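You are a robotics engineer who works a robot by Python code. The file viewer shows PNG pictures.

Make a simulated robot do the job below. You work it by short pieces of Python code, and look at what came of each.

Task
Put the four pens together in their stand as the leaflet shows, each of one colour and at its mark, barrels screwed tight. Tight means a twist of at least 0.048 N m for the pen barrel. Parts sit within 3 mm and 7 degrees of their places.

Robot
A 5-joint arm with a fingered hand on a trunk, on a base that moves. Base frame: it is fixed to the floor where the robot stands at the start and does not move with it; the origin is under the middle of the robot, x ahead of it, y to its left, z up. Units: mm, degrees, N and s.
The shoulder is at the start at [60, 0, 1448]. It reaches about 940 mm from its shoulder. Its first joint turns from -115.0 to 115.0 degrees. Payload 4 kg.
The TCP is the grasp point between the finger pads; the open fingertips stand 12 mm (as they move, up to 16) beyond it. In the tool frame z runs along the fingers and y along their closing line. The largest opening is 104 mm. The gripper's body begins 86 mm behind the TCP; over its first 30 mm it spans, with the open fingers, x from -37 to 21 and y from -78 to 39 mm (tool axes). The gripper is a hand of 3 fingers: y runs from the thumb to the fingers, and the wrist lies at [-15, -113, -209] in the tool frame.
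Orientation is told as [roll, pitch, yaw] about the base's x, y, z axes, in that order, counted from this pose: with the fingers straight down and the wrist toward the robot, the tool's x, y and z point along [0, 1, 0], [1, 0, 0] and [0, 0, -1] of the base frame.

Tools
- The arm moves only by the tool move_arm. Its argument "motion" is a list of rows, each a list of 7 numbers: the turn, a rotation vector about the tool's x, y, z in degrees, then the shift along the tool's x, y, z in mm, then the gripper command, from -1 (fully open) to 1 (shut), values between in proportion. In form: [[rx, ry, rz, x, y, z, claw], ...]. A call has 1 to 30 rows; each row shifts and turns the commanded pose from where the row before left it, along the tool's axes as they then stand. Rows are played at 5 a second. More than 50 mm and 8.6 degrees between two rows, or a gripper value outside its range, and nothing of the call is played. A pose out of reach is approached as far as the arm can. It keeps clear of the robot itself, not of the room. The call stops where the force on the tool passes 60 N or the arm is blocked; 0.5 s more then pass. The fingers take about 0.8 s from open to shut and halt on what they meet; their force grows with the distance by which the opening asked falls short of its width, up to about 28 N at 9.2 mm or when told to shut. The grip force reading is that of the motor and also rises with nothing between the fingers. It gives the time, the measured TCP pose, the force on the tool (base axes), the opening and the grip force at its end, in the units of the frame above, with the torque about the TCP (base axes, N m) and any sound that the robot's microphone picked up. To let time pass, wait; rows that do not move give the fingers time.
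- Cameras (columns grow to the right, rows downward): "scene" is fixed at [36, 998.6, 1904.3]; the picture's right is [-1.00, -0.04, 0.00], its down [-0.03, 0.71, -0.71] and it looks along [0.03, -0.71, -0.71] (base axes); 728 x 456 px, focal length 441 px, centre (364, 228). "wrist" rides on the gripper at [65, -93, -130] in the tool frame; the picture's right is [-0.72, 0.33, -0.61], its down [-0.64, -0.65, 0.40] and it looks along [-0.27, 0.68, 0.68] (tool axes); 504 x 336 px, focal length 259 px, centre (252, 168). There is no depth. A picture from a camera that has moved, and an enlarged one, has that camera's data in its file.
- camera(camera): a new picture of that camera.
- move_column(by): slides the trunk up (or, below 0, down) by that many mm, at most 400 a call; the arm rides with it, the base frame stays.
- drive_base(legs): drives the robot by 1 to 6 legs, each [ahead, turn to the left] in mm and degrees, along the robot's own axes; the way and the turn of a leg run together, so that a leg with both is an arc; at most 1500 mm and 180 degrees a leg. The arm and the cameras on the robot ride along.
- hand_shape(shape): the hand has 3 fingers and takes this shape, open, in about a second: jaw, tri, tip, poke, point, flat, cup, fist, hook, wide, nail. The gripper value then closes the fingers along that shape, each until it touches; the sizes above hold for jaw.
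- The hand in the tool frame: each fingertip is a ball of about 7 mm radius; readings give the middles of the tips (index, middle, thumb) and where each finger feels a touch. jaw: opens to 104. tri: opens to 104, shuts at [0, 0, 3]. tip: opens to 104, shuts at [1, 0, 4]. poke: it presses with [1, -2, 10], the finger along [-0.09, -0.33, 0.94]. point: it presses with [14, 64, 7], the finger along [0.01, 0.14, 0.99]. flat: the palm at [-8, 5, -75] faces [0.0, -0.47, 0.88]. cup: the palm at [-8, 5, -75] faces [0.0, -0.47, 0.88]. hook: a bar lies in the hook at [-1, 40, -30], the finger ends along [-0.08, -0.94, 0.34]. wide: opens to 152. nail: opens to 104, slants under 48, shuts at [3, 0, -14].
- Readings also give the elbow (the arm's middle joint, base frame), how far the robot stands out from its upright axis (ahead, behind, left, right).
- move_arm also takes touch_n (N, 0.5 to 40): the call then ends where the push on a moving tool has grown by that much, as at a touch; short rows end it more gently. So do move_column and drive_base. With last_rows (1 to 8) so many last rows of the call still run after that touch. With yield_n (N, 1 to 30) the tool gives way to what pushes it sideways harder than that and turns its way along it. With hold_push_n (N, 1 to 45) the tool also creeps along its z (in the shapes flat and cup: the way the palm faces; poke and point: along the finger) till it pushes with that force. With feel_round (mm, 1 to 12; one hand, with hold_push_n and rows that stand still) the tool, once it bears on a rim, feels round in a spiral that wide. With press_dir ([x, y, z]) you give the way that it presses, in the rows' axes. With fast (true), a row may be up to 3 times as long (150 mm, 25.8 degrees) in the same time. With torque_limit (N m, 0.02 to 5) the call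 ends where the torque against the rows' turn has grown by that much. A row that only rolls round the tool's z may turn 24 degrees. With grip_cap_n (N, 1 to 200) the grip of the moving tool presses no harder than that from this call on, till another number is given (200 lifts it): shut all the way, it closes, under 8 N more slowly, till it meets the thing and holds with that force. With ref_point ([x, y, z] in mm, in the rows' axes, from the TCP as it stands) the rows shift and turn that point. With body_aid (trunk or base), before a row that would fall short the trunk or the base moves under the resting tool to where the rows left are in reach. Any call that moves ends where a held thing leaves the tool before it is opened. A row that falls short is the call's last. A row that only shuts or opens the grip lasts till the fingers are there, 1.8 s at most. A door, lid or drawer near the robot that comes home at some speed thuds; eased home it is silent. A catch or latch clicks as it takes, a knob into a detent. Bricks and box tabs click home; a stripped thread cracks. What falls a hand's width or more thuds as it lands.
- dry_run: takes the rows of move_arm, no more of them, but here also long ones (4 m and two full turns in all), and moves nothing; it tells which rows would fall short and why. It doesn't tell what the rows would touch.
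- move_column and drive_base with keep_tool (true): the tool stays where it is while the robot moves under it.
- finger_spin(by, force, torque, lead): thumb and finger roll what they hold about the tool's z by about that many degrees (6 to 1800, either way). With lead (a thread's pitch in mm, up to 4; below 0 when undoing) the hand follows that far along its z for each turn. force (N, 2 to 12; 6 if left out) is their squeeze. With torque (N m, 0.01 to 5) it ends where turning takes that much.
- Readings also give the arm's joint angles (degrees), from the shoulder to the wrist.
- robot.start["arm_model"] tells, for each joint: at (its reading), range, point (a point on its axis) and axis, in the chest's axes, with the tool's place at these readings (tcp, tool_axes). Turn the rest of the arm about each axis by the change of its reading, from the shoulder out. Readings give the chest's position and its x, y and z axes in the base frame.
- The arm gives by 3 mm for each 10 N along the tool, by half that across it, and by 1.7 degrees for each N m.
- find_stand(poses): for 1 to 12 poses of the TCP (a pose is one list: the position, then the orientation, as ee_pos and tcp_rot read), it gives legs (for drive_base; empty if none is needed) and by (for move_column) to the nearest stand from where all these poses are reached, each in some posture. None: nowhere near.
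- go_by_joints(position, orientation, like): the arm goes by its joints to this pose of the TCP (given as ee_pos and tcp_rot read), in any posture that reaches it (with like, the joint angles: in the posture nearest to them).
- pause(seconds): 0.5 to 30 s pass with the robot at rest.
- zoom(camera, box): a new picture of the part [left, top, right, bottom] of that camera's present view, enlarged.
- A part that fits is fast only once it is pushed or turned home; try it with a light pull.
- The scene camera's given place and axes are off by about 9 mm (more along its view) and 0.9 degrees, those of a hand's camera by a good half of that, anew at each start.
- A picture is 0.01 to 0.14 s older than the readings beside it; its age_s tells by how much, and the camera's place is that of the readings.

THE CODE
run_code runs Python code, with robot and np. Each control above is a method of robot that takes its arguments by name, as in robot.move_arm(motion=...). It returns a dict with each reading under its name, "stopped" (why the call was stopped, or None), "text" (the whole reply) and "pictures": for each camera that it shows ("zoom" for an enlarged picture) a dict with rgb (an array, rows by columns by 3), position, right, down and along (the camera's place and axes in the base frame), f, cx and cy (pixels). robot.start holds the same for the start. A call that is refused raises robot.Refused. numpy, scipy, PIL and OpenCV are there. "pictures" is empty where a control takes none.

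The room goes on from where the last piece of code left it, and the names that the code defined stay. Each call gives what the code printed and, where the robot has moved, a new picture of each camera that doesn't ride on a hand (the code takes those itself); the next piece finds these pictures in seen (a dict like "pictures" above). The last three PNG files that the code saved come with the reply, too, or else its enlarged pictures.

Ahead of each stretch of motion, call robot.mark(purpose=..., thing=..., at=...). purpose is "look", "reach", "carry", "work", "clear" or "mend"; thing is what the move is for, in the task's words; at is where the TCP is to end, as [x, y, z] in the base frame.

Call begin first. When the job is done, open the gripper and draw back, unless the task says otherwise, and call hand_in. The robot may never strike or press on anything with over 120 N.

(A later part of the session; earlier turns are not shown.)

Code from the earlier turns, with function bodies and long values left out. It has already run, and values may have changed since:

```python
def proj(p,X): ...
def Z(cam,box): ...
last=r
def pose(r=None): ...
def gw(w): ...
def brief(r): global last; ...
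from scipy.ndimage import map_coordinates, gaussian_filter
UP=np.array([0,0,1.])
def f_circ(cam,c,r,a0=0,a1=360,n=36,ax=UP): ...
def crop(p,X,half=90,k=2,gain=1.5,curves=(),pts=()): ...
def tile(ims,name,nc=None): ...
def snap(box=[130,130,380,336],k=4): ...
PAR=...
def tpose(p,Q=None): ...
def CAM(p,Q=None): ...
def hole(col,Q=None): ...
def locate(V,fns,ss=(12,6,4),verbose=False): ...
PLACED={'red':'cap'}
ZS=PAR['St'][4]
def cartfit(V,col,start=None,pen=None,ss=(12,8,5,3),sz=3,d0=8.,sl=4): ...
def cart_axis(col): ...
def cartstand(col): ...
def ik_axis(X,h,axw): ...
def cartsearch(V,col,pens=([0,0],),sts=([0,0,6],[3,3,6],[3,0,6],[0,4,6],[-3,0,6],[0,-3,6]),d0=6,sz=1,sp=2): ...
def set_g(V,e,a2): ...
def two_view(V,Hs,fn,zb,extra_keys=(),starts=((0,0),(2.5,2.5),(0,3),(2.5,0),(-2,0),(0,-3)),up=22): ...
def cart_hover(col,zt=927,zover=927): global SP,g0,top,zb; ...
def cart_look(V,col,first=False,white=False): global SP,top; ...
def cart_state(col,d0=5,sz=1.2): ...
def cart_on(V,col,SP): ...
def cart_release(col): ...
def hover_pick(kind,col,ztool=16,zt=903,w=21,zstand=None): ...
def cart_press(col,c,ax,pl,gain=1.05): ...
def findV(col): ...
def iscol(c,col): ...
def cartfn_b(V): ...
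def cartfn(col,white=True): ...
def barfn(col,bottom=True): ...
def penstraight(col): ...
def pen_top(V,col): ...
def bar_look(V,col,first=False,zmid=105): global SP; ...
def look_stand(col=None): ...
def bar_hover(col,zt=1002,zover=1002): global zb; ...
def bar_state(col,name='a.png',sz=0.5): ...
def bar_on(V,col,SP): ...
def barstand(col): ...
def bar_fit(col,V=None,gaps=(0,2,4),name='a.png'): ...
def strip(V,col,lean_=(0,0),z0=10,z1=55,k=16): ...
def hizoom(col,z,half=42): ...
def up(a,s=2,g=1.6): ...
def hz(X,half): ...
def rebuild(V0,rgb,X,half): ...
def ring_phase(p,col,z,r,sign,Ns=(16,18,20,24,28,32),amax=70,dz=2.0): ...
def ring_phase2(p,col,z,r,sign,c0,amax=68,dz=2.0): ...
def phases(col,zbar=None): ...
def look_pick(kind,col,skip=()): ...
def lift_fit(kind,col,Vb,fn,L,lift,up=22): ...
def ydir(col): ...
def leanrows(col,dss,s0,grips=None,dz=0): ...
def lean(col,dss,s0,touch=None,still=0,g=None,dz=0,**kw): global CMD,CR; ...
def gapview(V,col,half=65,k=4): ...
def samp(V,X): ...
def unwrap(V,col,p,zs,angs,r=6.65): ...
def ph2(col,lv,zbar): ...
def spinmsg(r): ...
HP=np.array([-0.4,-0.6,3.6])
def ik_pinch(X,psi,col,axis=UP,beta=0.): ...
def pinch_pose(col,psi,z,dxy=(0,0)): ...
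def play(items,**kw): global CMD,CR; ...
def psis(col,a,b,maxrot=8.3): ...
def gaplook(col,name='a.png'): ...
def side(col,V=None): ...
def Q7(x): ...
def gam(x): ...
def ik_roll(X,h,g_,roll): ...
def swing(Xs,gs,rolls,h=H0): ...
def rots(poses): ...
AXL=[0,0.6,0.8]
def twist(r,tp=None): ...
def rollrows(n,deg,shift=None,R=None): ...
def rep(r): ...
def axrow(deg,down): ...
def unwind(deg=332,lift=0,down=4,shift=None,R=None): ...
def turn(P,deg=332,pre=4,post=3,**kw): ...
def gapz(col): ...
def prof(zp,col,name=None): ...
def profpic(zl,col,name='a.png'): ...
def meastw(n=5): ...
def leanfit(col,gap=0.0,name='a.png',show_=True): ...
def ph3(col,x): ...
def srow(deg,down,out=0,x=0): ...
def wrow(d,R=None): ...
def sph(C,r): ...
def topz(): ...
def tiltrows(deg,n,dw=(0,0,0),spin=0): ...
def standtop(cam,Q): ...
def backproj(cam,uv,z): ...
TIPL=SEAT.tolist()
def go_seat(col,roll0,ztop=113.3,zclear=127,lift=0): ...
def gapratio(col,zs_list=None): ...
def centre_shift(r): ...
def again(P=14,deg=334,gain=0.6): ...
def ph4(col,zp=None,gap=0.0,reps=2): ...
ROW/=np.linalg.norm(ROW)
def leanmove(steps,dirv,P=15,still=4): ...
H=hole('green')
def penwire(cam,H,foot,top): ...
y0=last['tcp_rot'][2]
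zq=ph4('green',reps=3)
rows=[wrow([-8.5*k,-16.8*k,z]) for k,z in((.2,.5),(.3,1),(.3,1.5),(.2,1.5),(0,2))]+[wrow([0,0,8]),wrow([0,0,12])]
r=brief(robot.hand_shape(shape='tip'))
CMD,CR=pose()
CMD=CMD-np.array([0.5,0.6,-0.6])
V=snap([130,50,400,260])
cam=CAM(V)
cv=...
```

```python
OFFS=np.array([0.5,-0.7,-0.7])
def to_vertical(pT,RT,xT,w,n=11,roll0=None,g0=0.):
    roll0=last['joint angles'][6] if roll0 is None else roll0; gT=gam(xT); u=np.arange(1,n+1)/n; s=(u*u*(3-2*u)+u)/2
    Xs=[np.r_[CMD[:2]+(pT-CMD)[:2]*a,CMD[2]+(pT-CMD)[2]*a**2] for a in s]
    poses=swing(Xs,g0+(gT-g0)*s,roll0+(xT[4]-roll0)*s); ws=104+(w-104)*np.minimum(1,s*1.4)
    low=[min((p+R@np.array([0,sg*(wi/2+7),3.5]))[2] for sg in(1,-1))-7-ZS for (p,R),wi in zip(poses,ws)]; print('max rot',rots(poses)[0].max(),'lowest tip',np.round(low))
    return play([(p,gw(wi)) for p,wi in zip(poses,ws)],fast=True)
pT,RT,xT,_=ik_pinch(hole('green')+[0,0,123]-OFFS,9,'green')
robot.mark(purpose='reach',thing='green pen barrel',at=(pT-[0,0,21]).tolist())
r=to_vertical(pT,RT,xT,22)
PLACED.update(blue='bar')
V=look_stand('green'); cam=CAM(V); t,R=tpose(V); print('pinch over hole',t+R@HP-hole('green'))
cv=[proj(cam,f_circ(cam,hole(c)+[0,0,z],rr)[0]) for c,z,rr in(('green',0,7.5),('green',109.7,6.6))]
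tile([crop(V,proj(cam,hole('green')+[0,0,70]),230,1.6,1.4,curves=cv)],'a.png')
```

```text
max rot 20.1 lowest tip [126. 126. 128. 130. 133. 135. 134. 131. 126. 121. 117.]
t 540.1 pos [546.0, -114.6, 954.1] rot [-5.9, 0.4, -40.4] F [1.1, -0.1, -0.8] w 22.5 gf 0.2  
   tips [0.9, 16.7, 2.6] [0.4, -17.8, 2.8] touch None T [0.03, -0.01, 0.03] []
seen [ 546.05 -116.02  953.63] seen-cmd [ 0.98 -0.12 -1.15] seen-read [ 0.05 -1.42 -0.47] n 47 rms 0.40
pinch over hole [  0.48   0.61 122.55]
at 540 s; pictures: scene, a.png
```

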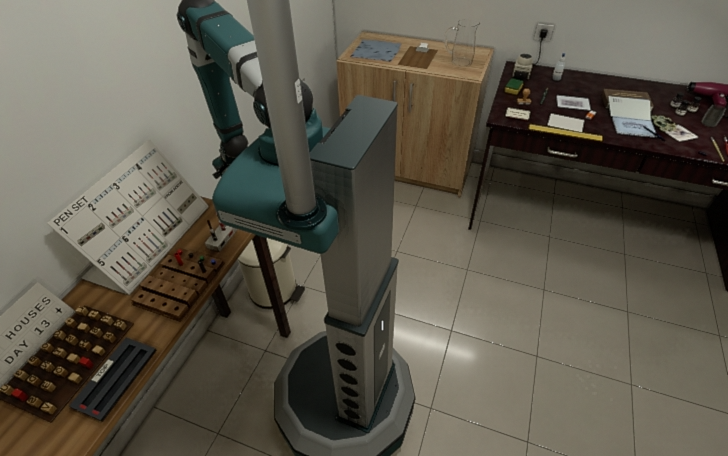

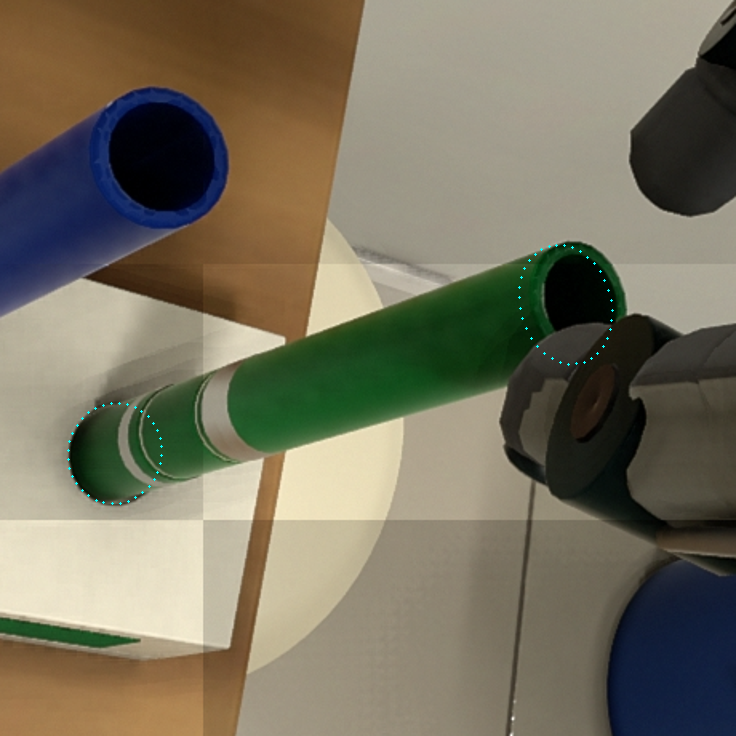

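```python
OFFS=np.array([1.0,0.0,-1.1]); yg=ydir('green'); xg=np.cross(UP,yg); c0=(-0.3*xg)[:2]
g0=gw(22)
r=play([(pinch_pose('green',9,z,c0),g0) for z in(116,108.5,104,103)]+[(None,g0),(None,1)],grip_cap_n=11)
robot.mark(purpose='work',thing='green pen barrel',at=(CMD+yg*17).tolist())
r=play([(None,1)]+[(pinch_pose('green',9,102.8-s*s/260,c0+yg[:2]*s),1) for s in(4,8,11.5,14,15.5,16.5)]+[(None,1)]*4,grip_cap_n=11)
print('side',-np.array(r['mean force'])@yg)
V=look_stand('green'); cam=CAM(V); t,R=tpose(V); print('pinch over hole',t+R@HP-hole('green'))
tile([crop(V,proj(cam,hole('green')+[0,0,70]),230,1.6,1.4)],'a.png')
```

```text
t 542.4 pos [546.1, -115.2, 933.9] rot [-5.8, 0.4, -40.5] F [0.9, 0.4, -0.3] w 9.9 gf 11.3  
   tips [0.8, 11.3, 3.5] [-1.0, -10.3, 2.4] touch [[0.1, 6.8, 4.5], None, [0.4, -6.5, 2.5]] T [0.03, -0.02, -0.03] ['mean force: [0.25, -0.06, 0.02]']
t 544.7 pos [556.5, -128.3, 931.9] rot [-4.9, 7.8, -40.4] F [-2.1, -0.3, 1.1] w 9.2 gf 11.2  
   tips [0.8, 11.3, 3.5] [-0.4, -12.0, 3.5] touch [[0.0, 5.6, 4.0], None, [0.0, -5.9, 3.1]] T [-0.02, 0.06, 0.01] ['mean force: [-1.76, 0.85, 0.38]']
side 1.7900815799798626
seen [ 557.14 -128.36  932.25] seen-cmd [ 1.74  1.31 -1.59] seen-read [ 0.64 -0.06  0.35] n 32 rms 0.09
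pinch over hole [ 11.25 -11.4  101.26]
at 545 s; pictures: scene, a.png
```

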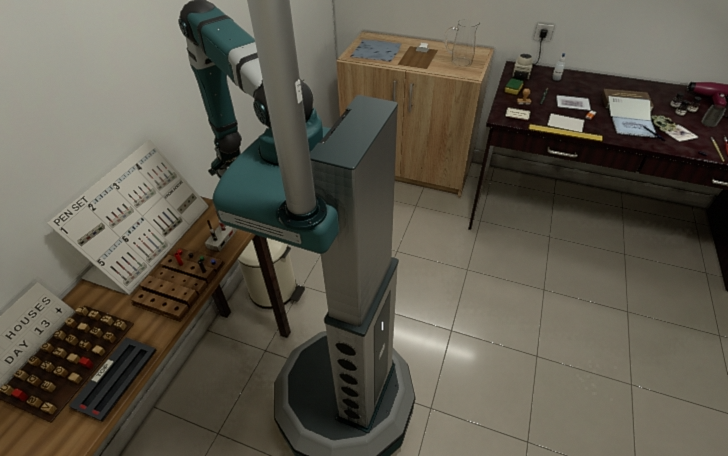

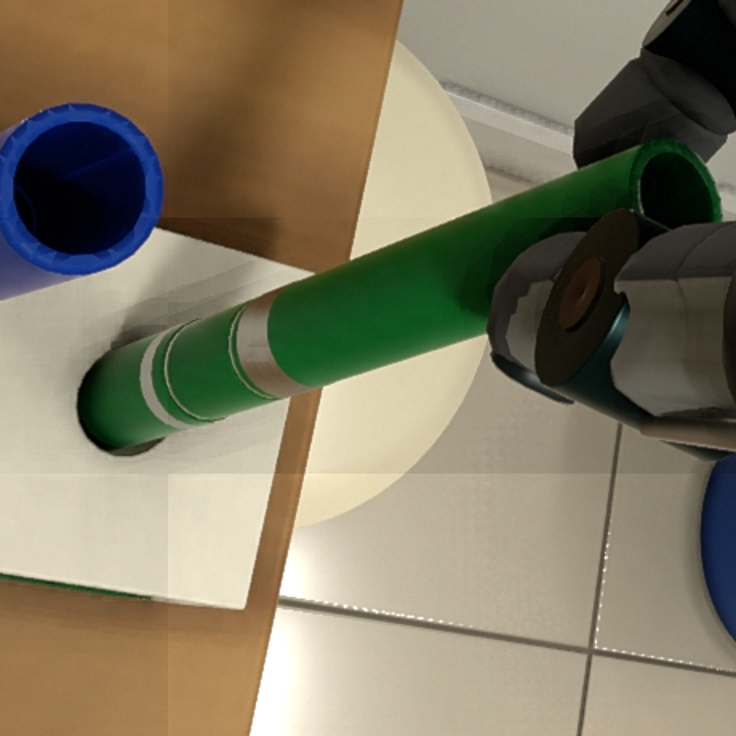

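```python
def ringph(z,col,C,ax,r_,sg):
    ch=gaussian_filter(z['rgb'][...,1 if col=='red' else 0].astype(float),.7)
    e1=np.array([1.,0,0]); e1-=ax*(e1@ax); e1/=np.linalg.norm(e1); e2=np.cross(ax,e1); d=z['position']-C; b=np.arctan2(d@e2,d@e1); a=np.radians(np.arange(-64,64,.5)); A_=a+b
    dirs=np.cos(A_)[:,None]*e1+np.sin(A_)[:,None]*e2; side=-np.sin(b)*e1+np.cos(b)*e2; hs=np.arange(-4,4,.03); best=None
    for o in np.arange(-2.4,2.41,.12):
        X=C+o*side+r_*dirs[:,None,:]+hs[None,:,None]*ax; uv=proj(z,X.reshape(-1,3)).reshape(len(a),len(hs),2)
        g=gaussian_filter(map_coordinates(ch,[uv[...,1]-.5,uv[...,0]-.5],order=1),(0,3),order=(0,1))*sg; m=g.mean(0)
        if best is None or m.max()>best[0]: best=(m.max(),g,m.argmax(),o)
    _,g,i0,o=best; e=hs[(g*np.exp(-((hs-hs[i0])/.8)**2)).argmax(1)]; M=np.stack([a**n for n in range(6)],1); w=np.ones(len(a))
    for _ in range(5): co=np.linalg.lstsq(M*w[:,None],e*w,rcond=None)[0]; res=e-M@co; w=1/np.sqrt(1+(res/.12)**2)
    return (np.clip(res,-.17,.17)*np.exp(-24j*A_)).mean()*2,hs[i0]
def ph5(col,V,top,reps=2):
    H=hole(col); foot=H+np.r_[-(top-H)[:2]*0.1,-21.6]; ax=(top-foot)/np.linalg.norm(top-foot); out=[]; zs_=[]
    for lab,h,r_,sg in(('cap',13.6,6.9,1),('bar',46.2,6.6,-1)):
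        C=foot+ax*(21.6+h); Fs=[]
        for _ in range(reps): z=hz(C,11); F,dh=ringph(z,col,C,ax,r_,sg); Fs.append(F)
        F=np.mean(Fs); out.append((lab,dh,abs(F),(-np.angle(-F)/24*57.3)%15)); zs_.append(z)
    print('   ',' | '.join('%s dh%+.1f a%.3f ph %.1f'%o for o in out),' bar-cap %.1f'%((out[1][3]-out[0][3])%15)); return zs_
def pinchtop(V): t,R=tpose(V); return t+R@HP
SL=18.5
r=play([(pinch_pose('green',9,102.8-s*s/260,c0+yg[:2]*s),1) for s in(17.6,SL)]+[(None,1)]*3,grip_cap_n=11); print('side',-np.array(r['mean force'])@yg)
V=look_stand('green'); zA=ph5('green',V,pinchtop(V))
r=play([(pinch_pose('green',p,102.8-SL*SL/260,c0+yg[:2]*SL),1) for p in(4.5,0,-4.5,-9)],grip_cap_n=11,torque_limit=0.06)
rs=[robot.pause(seconds=0.5) for _ in range(4)]; brief(rs[-1]); print([q['torque'] for q in rs],[q['contact_force'] for q in rs],[q['fingertips'][0][0] for q in rs],[q['fingertips'][2][0] for q in rs])
V=look_stand('green'); zB=ph5('green',V,pinchtop(V)); cam=CAM(V)
tile([crop(V,proj(cam,hole('green')+[5,-5,70]),230,1.6,1.4)],'a.png')
```

```text
t 546.0 pos [557.3, -129.5, 931.7] rot [-5.0, 8.6, -40.3] F [-2.2, 1.0, -0.1] w 8.9 gf 10.9  
   tips [0.9, 9.5, 4.4] [-0.4, -12.0, 3.5] touch [[0.1, 6.7, 4.5], None, [0.1, -7.2, 2.9]] T [0.01, 0.02, -0.01] ['mean force: [-1.86, 0.94, 0.27]']
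side 1.9234787215086409
seen [ 557.77 -129.83  932.54] seen-cmd [ 1.03  1.41 -1.01] seen-read [ 0.47 -0.33  0.84] n 26 rms 0.09
    cap dh+0.9 a0.033 ph 11.4 | bar dh+0.4 a0.030 ph 1.7  bar-cap 5.3
t 547.3 pos [556.8, -130.1, 932.9] rot [5.1, 8.8, -58.5] F [-2.2, 1.0, 0.8] w 8.3 gf 11.1  
   tips [-0.2, 10.3, 4.1] [0.6, -12.5, 3.0] touch [[0.2, 6.2, 4.1], None, [1.0, -5.2, 2.7]] T [0.05, 0.01, 0.0] []
t 549.3 pos [556.7, -130.5, 933.2] rot [5.1, 8.7, -58.5] F [-1.8, 0.6, 0.4] w 8.0 gf 10.7  
[[-0.03, 0.03, 0.03], [0.01, 0.02, 0.02], [0.02, 0.0, -0.02], [-0.02, 0.0, -0.03]] [[-2.2, 2.0, 0.5], [-1.8, 0.9, 0.6], [-1.6, 0.6, 1.0], [-1.8, 0.6, 0.4]] [-0.2, -0.2, -0.2, -0.2] [0.6, 0.6, 0.6, 0.6]
seen [ 557.81 -130.97  928.16] seen-cmd [ 1.73  1.02 -5.46] seen-read [ 1.11 -0.47 -5.04] n 41 rms 0.48
    cap dh-2.2 a0.058 ph 6.4 | bar dh-3.2 a0.039 ph 11.1  bar-cap 4.7
at 549 s; pictures: scene, a.png
```

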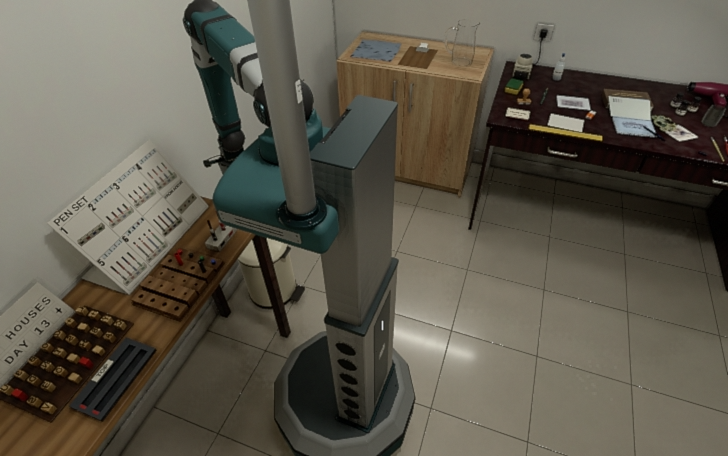

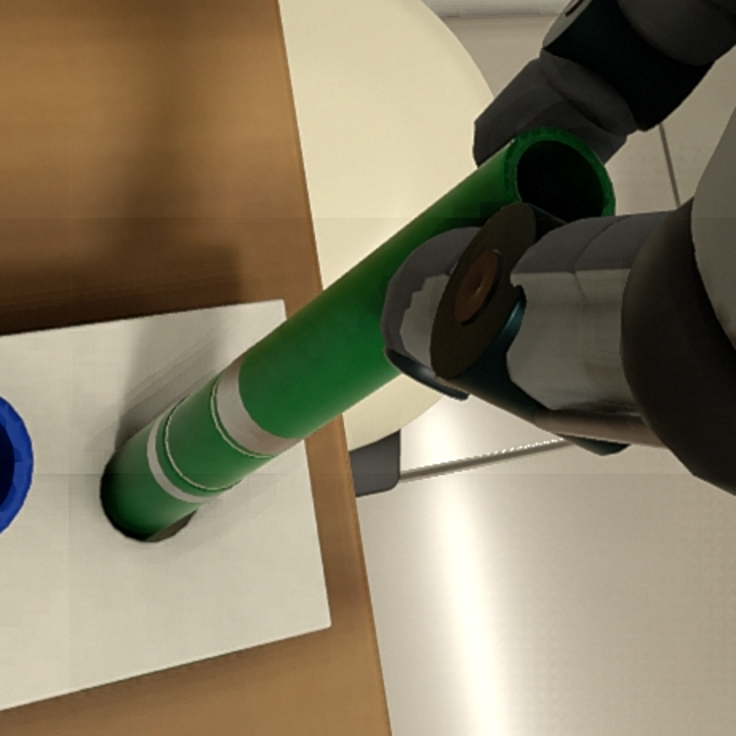

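```python
def safe_look(col):
    V=snap([50,130,380,336]); V['fns']=[]; PAR['e%d'%V['i']]=np.zeros(6); return V
y0=last['tcp_rot'][2]; V=safe_look('green'); zA=ph5('green',V,pinchtop(V))
cmd0=(CMD.copy(),CR.copy())
r=play([(pinch_pose('green',p,102.8-SL*SL/260,c0+yg[:2]*SL),1) for p in(-13,-17)],grip_cap_n=11,torque_limit=0.04); print('yaw',r['tcp_rot'][2]-y0)
V=safe_look('green'); zB=ph5('green',V,pinchtop(V)); cam=CAM(V)
tile([crop(V,proj(cam,hole('green')+[5,-5,70]),230,1.6,1.4)],'a.png')
```

```text
cap dh+0.9 a0.046 ph 6.6 | bar dh+0.9 a0.034 ph 12.7  bar-cap 6.1
t 550.1 pos [556.2, -130.5, 933.4] rot [9.8, 8.6, -66.6] F [-1.8, -0.2, 0.7] w 8.0 gf 10.6  
   tips [-0.2, 10.3, 4.1] [0.6, -12.5, 3.0] touch [[0.3, 6.1, 4.3], None, [1.0, -5.4, 2.2]] T [0.01, 0.03, 0.0] []
yaw -8.099999999999994
    cap dh+0.0 a0.051 ph 5.7 | bar dh+0.1 a0.029 ph 6.0  bar-cap 0.4
at 550 s; pictures: scene, a.png
```

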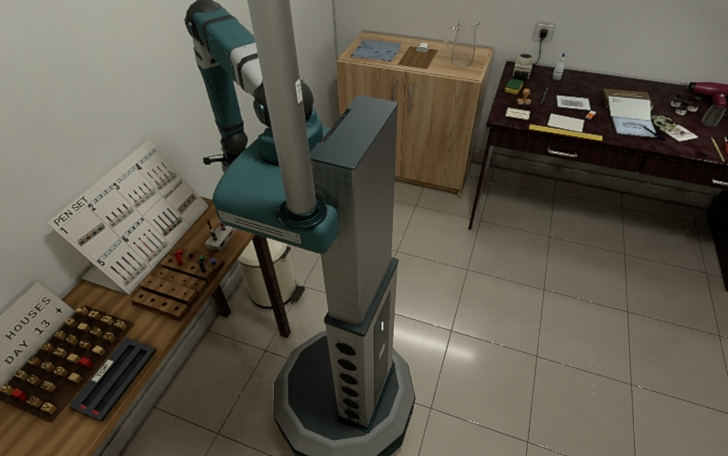

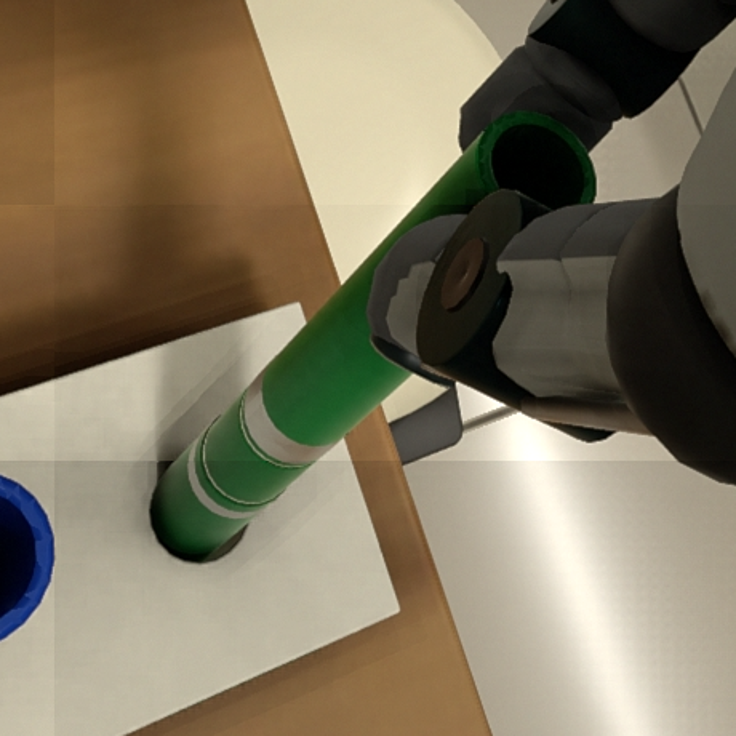

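```python
def ph5(col,V,top,reps=3):
    H=hole(col); foot=H+np.r_[-(top-H)[:2]*0.1,-21.6]; ax=(top-foot)/np.linalg.norm(top-foot); F={}; zs_=[]; dhs={}
    for _ in range(reps):
        z1=hz(foot+ax*(21.6+18),11); z2=hz(foot+ax*(21.6+43),11)
        for lab,z,h,r_,sg in(('cap',z1,13.6,6.9,1),('sec',z1,20.4,6.6,2),('bar',z2,46.2,6.6,-1),('bar2',z2,39.5,6.6,3)):
            f,dh=ringph2(z,col,foot+ax*(21.6+h+(dhs.get('cap',0) if lab=='sec' else dhs.get('bar',0) if lab=='bar2' else 0)),ax,r_,sg); F.setdefault(lab,[]).append(f); dhs[lab]=dh
    F={k:np.mean(v) for k,v in F.items()}; ph={k:(-np.angle(-v)/24*57.3)%15 for k,v in F.items()}
    print('   ',' | '.join('%s dh%+.1f a%.3f ph %.1f'%(k,dhs[k],abs(F[k]),ph[k]) for k in F),' sec-cap %.1f bar-sec %.1f'%((ph['sec']-ph['cap'])%15,((-np.angle(-F['bar']-F['bar2'])/24*57.3)-ph['sec'])%15)); return z1,z2
def ringph2(z,col,C,ax,r_,sg):
    ch=gaussian_filter(z['rgb'][...,1 if col=='red' else 0].astype(float),.7); rng=4 if abs(sg)==1 else 1.6; sg=1 if sg>1 else sg
    e1=np.array([1.,0,0]); e1-=ax*(e1@ax); e1/=np.linalg.norm(e1); e2=np.cross(ax,e1); d=z['position']-C; b=np.arctan2(d@e2,d@e1); a=np.radians(np.arange(-64,64,.5)); A_=a+b
    dirs=np.cos(A_)[:,None]*e1+np.sin(A_)[:,None]*e2; side=-np.sin(b)*e1+np.cos(b)*e2; hs=np.arange(-rng,rng,.03); best=None
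    for o in np.arange(-2.4,2.41,.12):
        X=C+o*side+r_*dirs[:,None,:]+hs[None,:,None]*ax; uv=proj(z,X.reshape(-1,3)).reshape(len(a),len(hs),2)
        g=gaussian_filter(map_coordinates(ch,[uv[...,1]-.5,uv[...,0]-.5],order=1),(0,3),order=(0,1))*sg; m=g.mean(0)
        if best is None or m.max()>best[0]: best=(m.max(),g,m.argmax(),o)
    _,g,i0,o=best; e=hs[(g*np.exp(-((hs-hs[i0])/.7)**2)).argmax(1)]; M=np.stack([a**n for n in range(6)],1); w=np.ones(len(a))
    for _ in range(5): co=np.linalg.lstsq(M*w[:,None],e*w,rcond=None)[0]; res=e-M@co; w=1/np.sqrt(1+(res/.12)**2)
    return (np.clip(res,-.17,.17)*np.exp(-24j*A_)).mean()*2,hs[i0]
zB=ph5('green',V,pinchtop(V)); tile([up(z['rgb'],1.5,1.6) for z in zB],'a.png')
```

```text
cap dh+0.0 a0.036 ph 4.8 | sec dh-0.5 a0.050 ph 4.1 | bar dh+0.2 a0.026 ph 5.5 | bar2 dh-0.7 a0.043 ph 4.7  sec-cap 14.4 bar-sec 0.8
at 550 s; pictures: a.png
```

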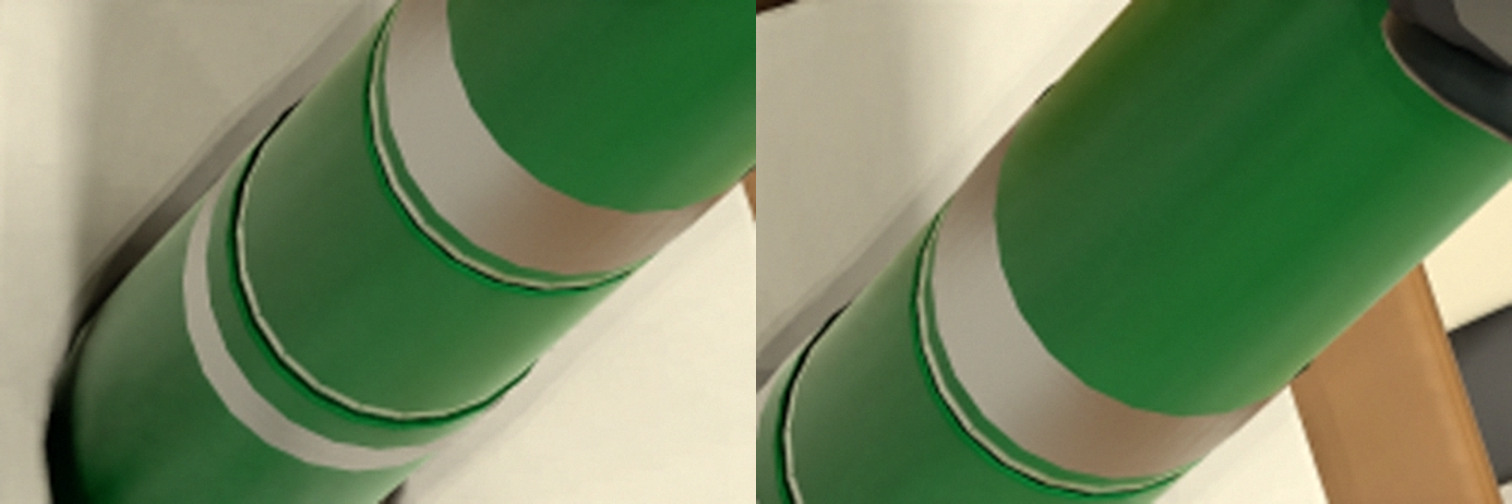

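```python
def tw(col,ps,T,s=None,cap=11,dirv=None,show_=False):
    s=SL if s is None else s; y0=last['tcp_rot'][2]; dv=(ydir(col) if dirv is None else dirv)[:2]
    r=play([(pinch_pose(col,p,102.8-s*s/260,c0+dv*s),1) for p in ps],grip_cap_n=cap,**({'torque_limit':T} if T else {})); print('   yaw change %.1f'%(r['tcp_rot'][2]-y0))
    V=safe_look(col); z=ph5(col,V,pinchtop(V),reps=2); cam=CAM(V)
    tile([crop(V,proj(cam,hole(col)+[5,-5,70]),230,1.1,1.4),up(z[0]['rgb'],1.5,1.6)],'a.png'); return r
r=tw('green',(-21,-25),0.045)
```

```text
t 551.0 pos [556.8, -131.6, 933.3] rot [15.5, 8.2, -75.0] F [-1.8, 1.0, -0.3] w 8.0 gf 11.5  
   tips [-0.2, 10.3, 4.1] [0.9, -11.9, 3.2] touch [[-0.1, 6.8, 4.4], None, [0.8, -6.2, 3.5]] T [0.01, 0.07, -0.01] []
   yaw change -8.4
    cap dh+2.1 a0.047 ph 0.8 | sec dh-0.6 a0.050 ph 14.4 | bar dh+1.6 a0.045 ph 10.9 | bar2 dh-0.5 a0.033 ph 10.8  sec-cap 13.6 bar-sec 11.5
at 551 s; pictures: scene, a.png
```

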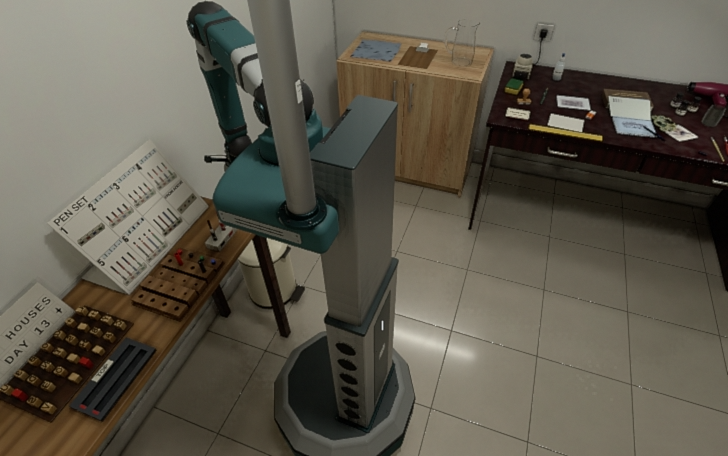

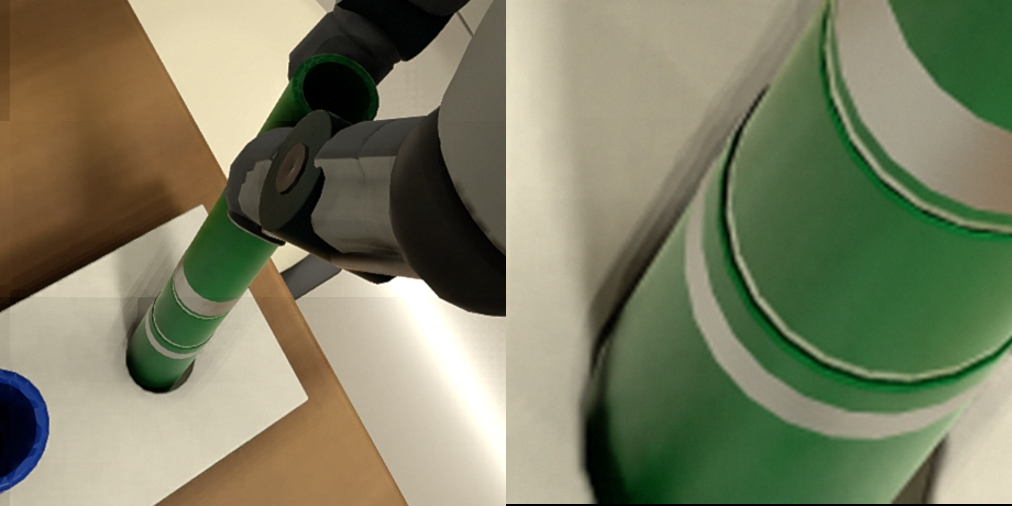

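```python
cmd0=(CMD.copy(),CR.copy())
r=tw('green',(-28.5,-32),0.028)
```

```text
t 551.8 pos [556.6, -131.7, 933.0] rot [21.3, 7.6, -82.1] F [-1.3, 1.3, 0.2] w 8.0 gf 11.1  
   tips [-0.2, 10.3, 4.1] [0.9, -11.9, 3.2] touch [[1.2, 5.3, 4.1], None, [0.7, -6.2, 3.0]] T [-0.04, 0.04, -0.03] []
   yaw change -7.1
    cap dh+2.0 a0.053 ph 8.6 | sec dh-0.5 a0.046 ph 7.9 | bar dh+1.5 a0.044 ph 2.6 | bar2 dh-0.6 a0.047 ph 1.9  sec-cap 14.3 bar-sec 9.3
at 552 s; pictures: scene, a.png
```

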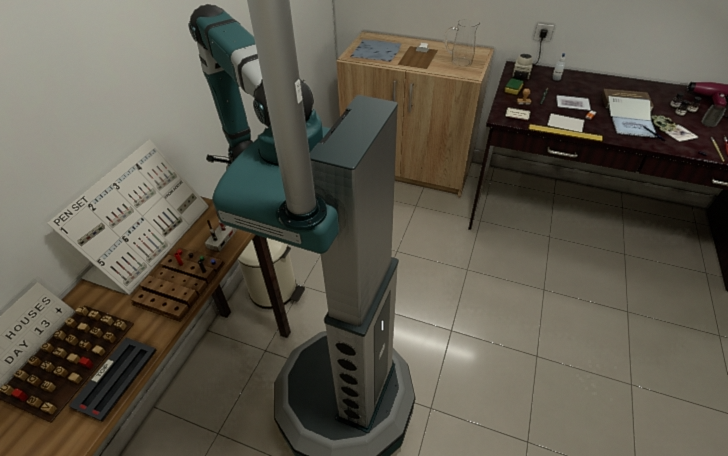

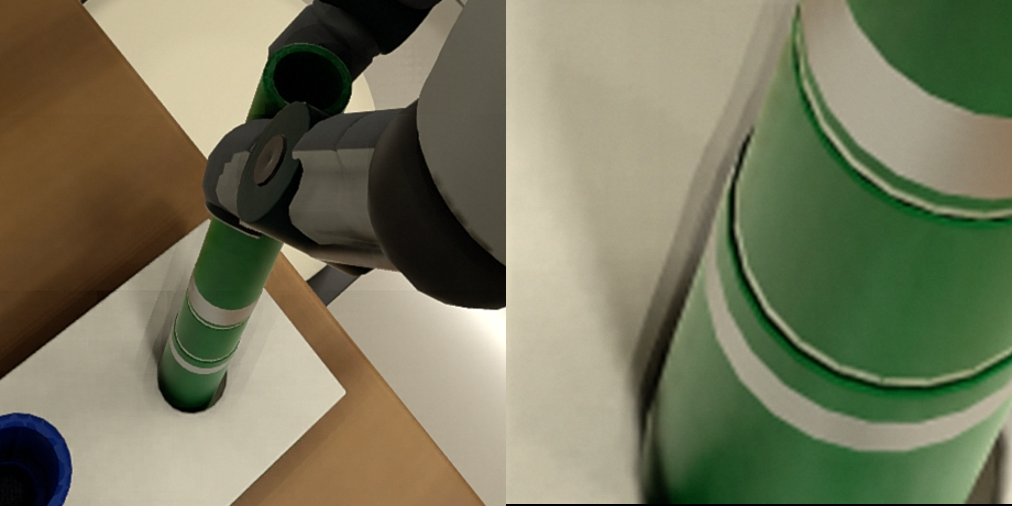

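```python
def zl(s): return 102.8-s*s/260
def rewind(col,psi0,psi1,s0,s1,cap=12,dirv=None):
    dv=(ydir(col) if dirv is None else dirv)[:2]; g0=gw(20)
    it=[(pinch_pose(col,psi0,zl(s),c0+dv*s),1) for s in np.array([.7,.35,.1,0])*s0]+[(None,g0)]
    it+=[(pinch_pose(col,p,103,c0),g0) for p in psis(col,psi0,psi1)]+[(None,g0),(None,1)]
    it+=[(pinch_pose(col,psi1,zl(s),c0+dv*s),1) for s in np.array([.25,.5,.72,.88,1])*s1]+[(None,1)]*3
    r=play(it,grip_cap_n=cap); print('   side %.2f'%(-np.array(r['mean force'])[:2]@dv)); return r
OFFS=np.array([1.0,0.4,-1.1]); SL=20
r=rewind('green',-32,26,18.5,SL)
V=safe_look('green'); z=ph5('green',V,pinchtop(V),reps=2); cam=CAM(V)
tile([crop(V,proj(cam,hole('green')+[5,-5,70]),230,1.1,1.4),up(z[0]['rgb'],1.5,1.6)],'a.png')
```

```text
t 558.4 pos [560.4, -129.0, 931.7] rot [-15.6, 8.5, -22.9] F [-1.6, 0.0, 1.3] w 5.1 gf 12.1  
   tips [0.9, 9.1, 3.7] [-0.4, -13.3, 2.3] touch [[1.1, 3.9, 4.2], None, [-0.3, -8.4, 3.2]] T [0.01, -0.01, -0.01] ['mean force: [-2.12, 0.97, 0.33]']
   side 2.12
    cap dh+1.1 a0.034 ph 3.0 | sec dh-0.8 a0.037 ph 2.2 | bar dh-0.3 a0.019 ph 12.6 | bar2 dh-0.4 a0.018 ph 12.7  sec-cap 14.2 bar-sec 10.5
at 558 s; pictures: scene, a.png
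```

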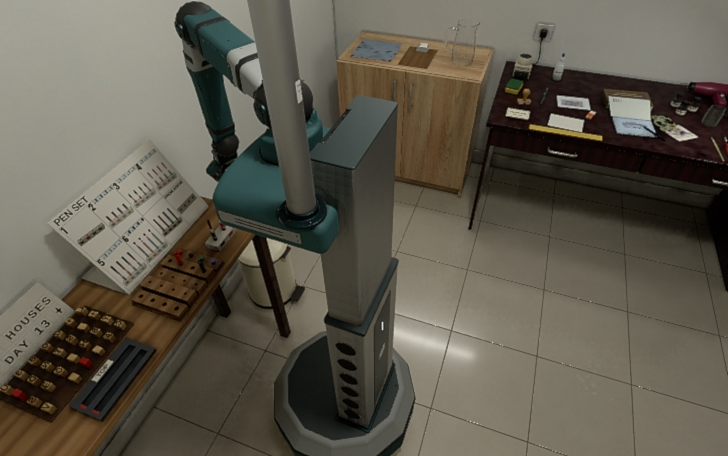

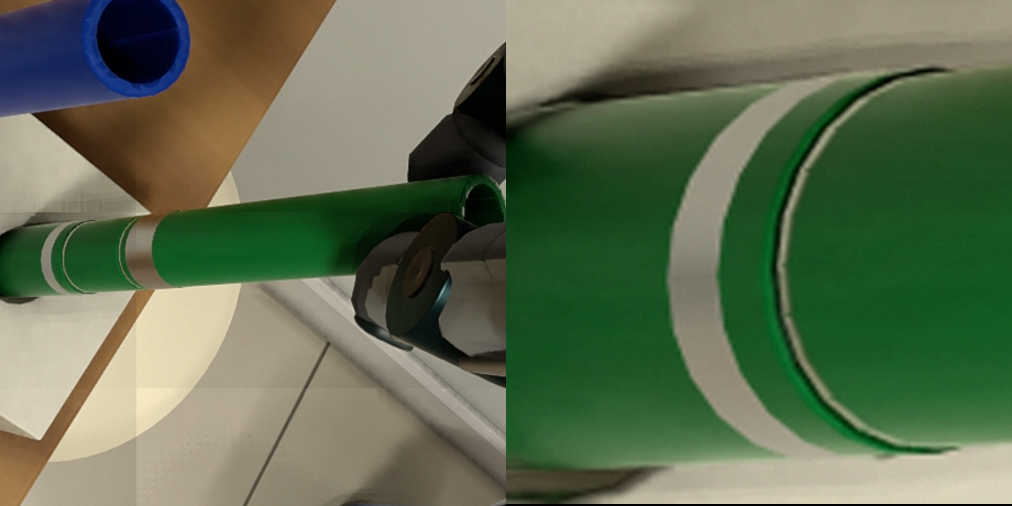

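```python
y0=last['tcp_rot'][2]; dv=yg[:2]
r=play([(pinch_pose('green',p,zl(SL),c0+dv*SL),1) for p in(21,13,2,-11,-24)],grip_cap_n=12,torque_limit=0.04,fast=True); print('   yaw change %.1f'%(r['tcp_rot'][2]-y0))
V=safe_look('green'); z=ph5('green',V,pinchtop(V),reps=2); cam=CAM(V)
tile([crop(V,proj(cam,hole('green')+[5,-5,70]),230,1.1,1.4),up(z[0]['rgb'],1.5,1.6)],'a.png')
```

```text
t 559.9 pos [557.4, -132.5, 933.4] rot [14.5, 8.8, -73.9] F [-1.9, 0.1, 0.4] w 4.1 gf 12.0  
   tips [1.1, 7.3, 4.5] [-0.8, -13.9, 3.0] touch [[-0.2, 4.0, 4.3], None, [-1.8, -8.2, 3.3]] T [-0.02, 0.03, 0.02] []
   yaw change -51.0
    cap dh-0.3 a0.032 ph 0.2 | sec dh-0.8 a0.045 ph 12.7 | bar dh-2.1 a0.038 ph 0.6 | bar2 dh-0.3 a0.020 ph 11.8  sec-cap 12.5 bar-sec 1.7
at 560 s; pictures: scene, a.png
```

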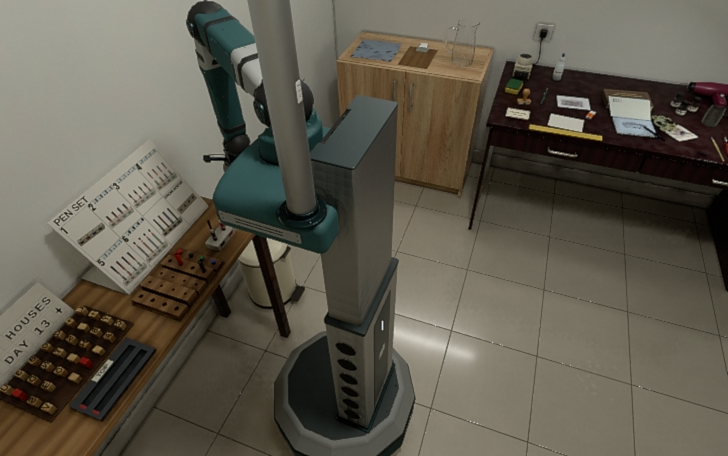

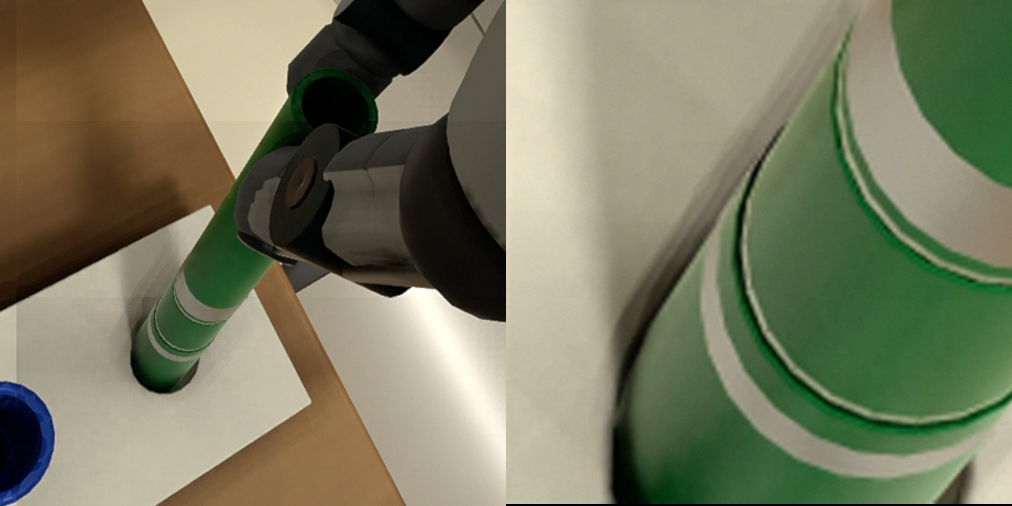

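```python
BETA=12
def pinch_pose(col,psi,z,dxy=(0,0),beta=None):
    ax=np.r_[np.array(dxy)/120.,1]; ax/=np.linalg.norm(ax)
    p,R,_,c=ik_pinch(hole(col)+[dxy[0],dxy[1],z]-OFFS,psi,col,ax,BETA if beta is None else beta); assert c<1e-3; return p,R
def zl(s): return 101.8-s*s/320
dv=yg[:2]; g0=gw(21)
it=[(pinch_pose('green',-24,102.8-s*s/260,c0+dv*s,0),1) for s in(14,8,3,1.5)]+[(None,g0)]
it+=[(pinch_pose('green',p,102.3,c0,b),g0) for p,b in zip(np.linspace(-24,22,8)[1:],np.linspace(0,BETA,8)[1:])]+[(None,g0),(None,1)]
it+=[(pinch_pose('green',22,zl(s),c0+dv*s),1) for s in(5,10,14.5,18,20.5,22)]+[(None,1)]*4
print(rots([p for p,_ in it if p is not None])[0])
r=play(it,grip_cap_n=12); print('   side %.2f'%(-np.array(r['mean force'])[:2]@dv)); SL=22
def pview(col):
    V=safe_look(col); z=ph5(col,V,pinchtop(V)+CR@[0,np.mean([last['fingertips'][0][1],last['fingertips'][2][1]])+.6,0],reps=2); cam=CAM(V)
    tile([crop(V,proj(cam,hole(col)+[8,-8,65]),250,1.0,1.4),up(z[0]['rgb'],1.5,1.6)],'a.png'); return V
V=pview('green')
```

```text
[2.7 2.8 2.3 0.7 8.7 8.6 8.3 8.2 8.  8.  7.9 2.3 2.3 2.1 1.6 1.1 0.7]
Traceback (most recent call last):
  File "code205", line 12, in <module>
    r=play(it,grip_cap_n=12); print('   side %.2f'%(-np.array(r['mean force'])[:2]@dv)); SL=22
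  File "code151", line 11, in play
    r=run(rows_from(CMD,CR,poses,[g for _,g in items]),**kw)
  File "code64", line 6, in run
    r=brief(robot.move_arm(motion=al,**kw)); GRIP=rows[-1][6]; return r
            ~~~~~~~~~~~~~~^^^^^^^^^^^^^^^^
Refused: row 6 steps farther than a row can; nothing moved
at 560 s; pictures: scene
```

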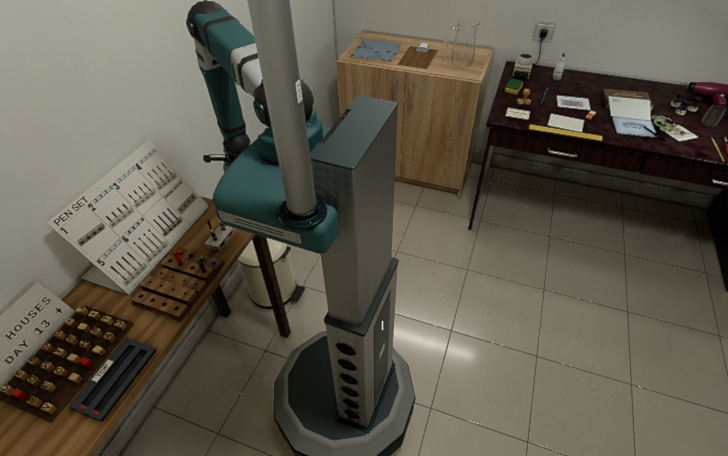

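```python
it=[(pinch_pose('green',-24,102.8-s*s/260,c0+dv*s,0),1) for s in(14,8,3,1.5)]+[(None,g0)]
it+=[(pinch_pose('green',p,102.3,c0,b),g0) for p,b in zip(np.linspace(-24,22,9)[1:],np.linspace(0,BETA,9)[1:])]+[(None,g0),(None,1)]
it+=[(pinch_pose('green',22,zl(s),c0+dv*s),1) for s in(5,10,14.5,18,20.5,22)]+[(None,1)]*4
r=play(it,grip_cap_n=12); print('   side %.2f'%(-np.array(r['mean force'])[:2]@dv)); SL=22
def pview(col):
    V=safe_look(col); z=ph5(col,V,pinchtop(V)+CR@[0,np.mean([last['fingertips'][0][1],last['fingertips'][2][1]])+.6,0],reps=2); cam=CAM(V)
    tile([crop(V,proj(cam,hole(col)+[8,-8,65]),250,1.0,1.4),up(z[0]['rgb'],1.5,1.6)],'a.png'); return V
V=pview('green')
```

```text
t 566.8 pos [561.6, -132.4, 930.2] rot [-7.5, 21.4, -26.0] F [-1.2, 0.4, 1.0] w 9.7 gf 12.2  
   tips [2.7, 9.5, 3.6] [-0.4, -13.5, 2.3] touch [[0.8, 4.9, 4.1], None, [0.0, -8.6, 1.8]] T [0.0, -0.03, 0.0] ['mean force: [-1.77, 0.83, 1.86]']
   side 1.78
    cap dh+1.0 a0.049 ph 14.3 | sec dh-0.8 a0.040 ph 11.8 | bar dh-0.4 a0.025 ph 15.0 | bar2 dh-0.4 a0.031 ph 0.8  sec-cap 12.5 bar-sec 3.6
at 567 s; pictures: scene, a.png
```

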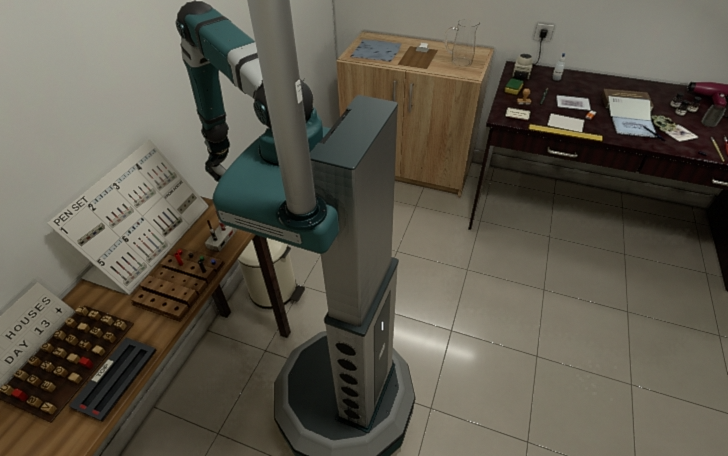

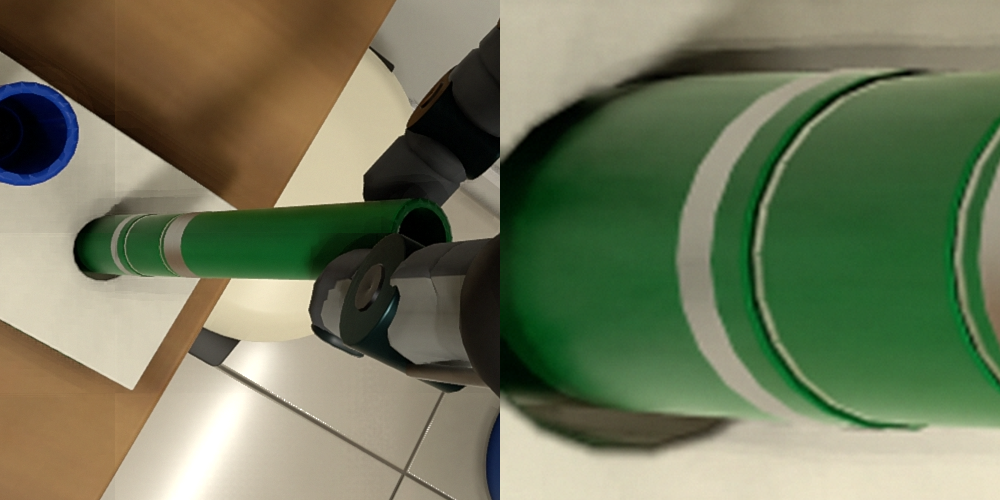

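```python
V=snap([0,60,380,336],k=3); V['fns']=[]; PAR['e%d'%V['i']]=np.zeros(6); cam=CAM(V); cam['position']=cam['position']+[0,-1.0,0]
cv=[proj(cam,F[0]) for _,F in standtop(cam,PAR)]+[proj(cam,f_circ(cam,hole(c)+[0,0,z],rr)[0]) for c,z,rr in(('blue',0,7.5),('blue',110.7,6.6),('green',0,7.5),('red',0,7.5),('red',90.8,3.3))]
tile([crop(V,np.array([420,414]),410,1.3,1.4,curves=cv)],'a.png')
a=Z('scene',[180,150,250,260]); tile([up(a['rgb'],1.4,1.6)],'c.png')
```

```text
at 567 s; pictures: a.png, c.png
```

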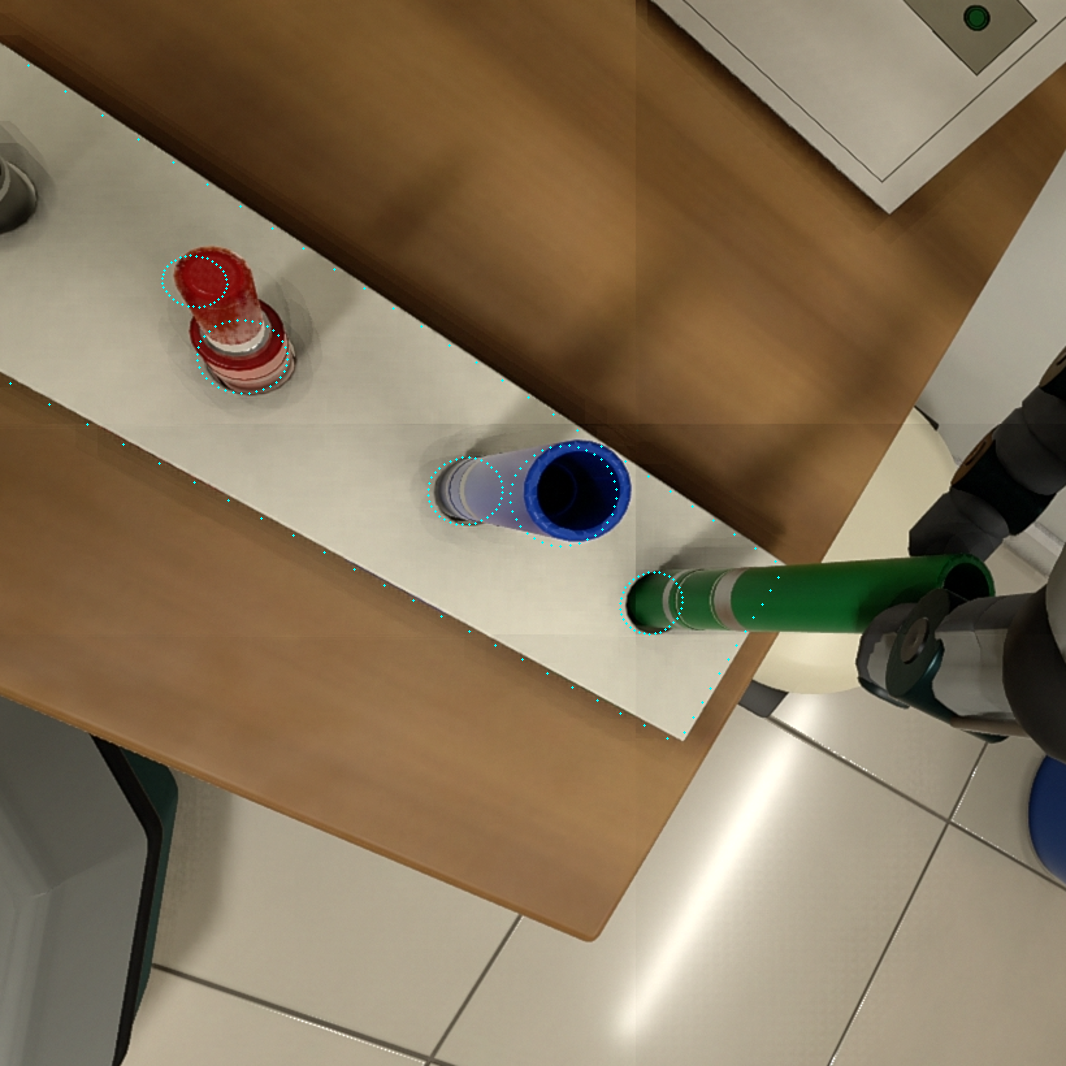

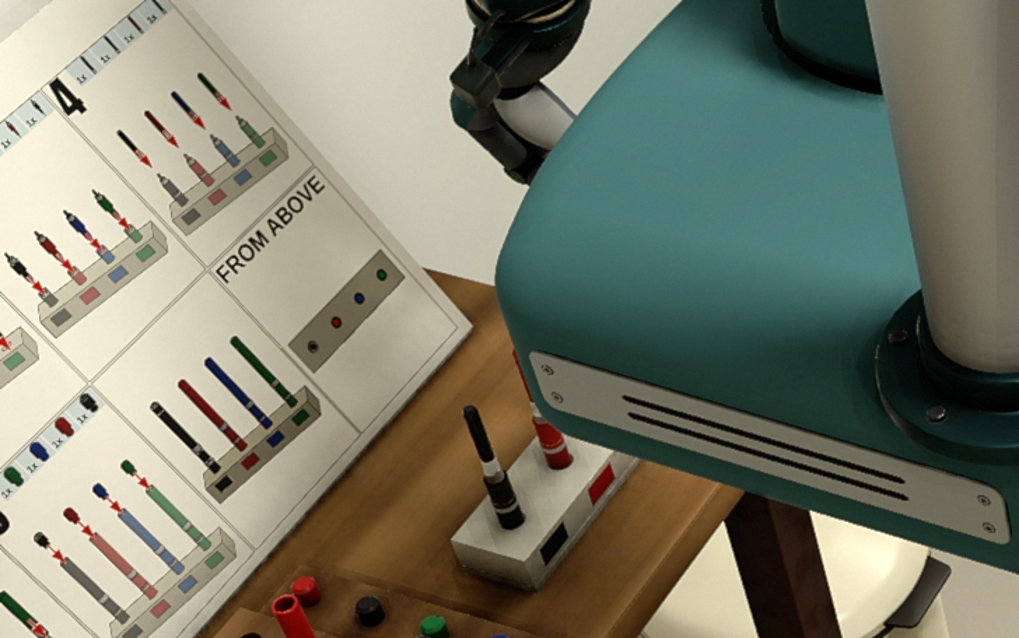

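```python
r=play([(pinch_pose('green',22,zl(s)-dz,c0+dv*s),1) for s,dz in((24,.3),(25.7,.6),(27,.8))]+[(None,1)]*5,grip_cap_n=12); print('   side %.2f'%(-np.array(r['mean force'])[:2]@dv)); SL=27
V=pview('green')
```

```text
t 568.5 pos [564.0, -135.9, 929.2] rot [-6.7, 23.7, -25.2] F [-2.7, 0.9, 2.0] w 9.8 gf 12.3  
   tips [1.4, 9.6, 2.8] [-0.4, -13.5, 2.3] touch [[0.0, 4.7, 4.4], None, [0.2, -7.6, 1.5]] T [0.0, -0.04, 0.01] ['mean force: [-3.2, 1.2, 2.58]']
   side 2.99
    cap dh-0.5 a0.047 ph 0.5 | sec dh-0.7 a0.038 ph 12.1 | bar dh-1.5 a0.034 ph 0.4 | bar2 dh-0.5 a0.025 ph 0.7  sec-cap 11.6 bar-sec 3.5
at 569 s; pictures: scene, a.png
```

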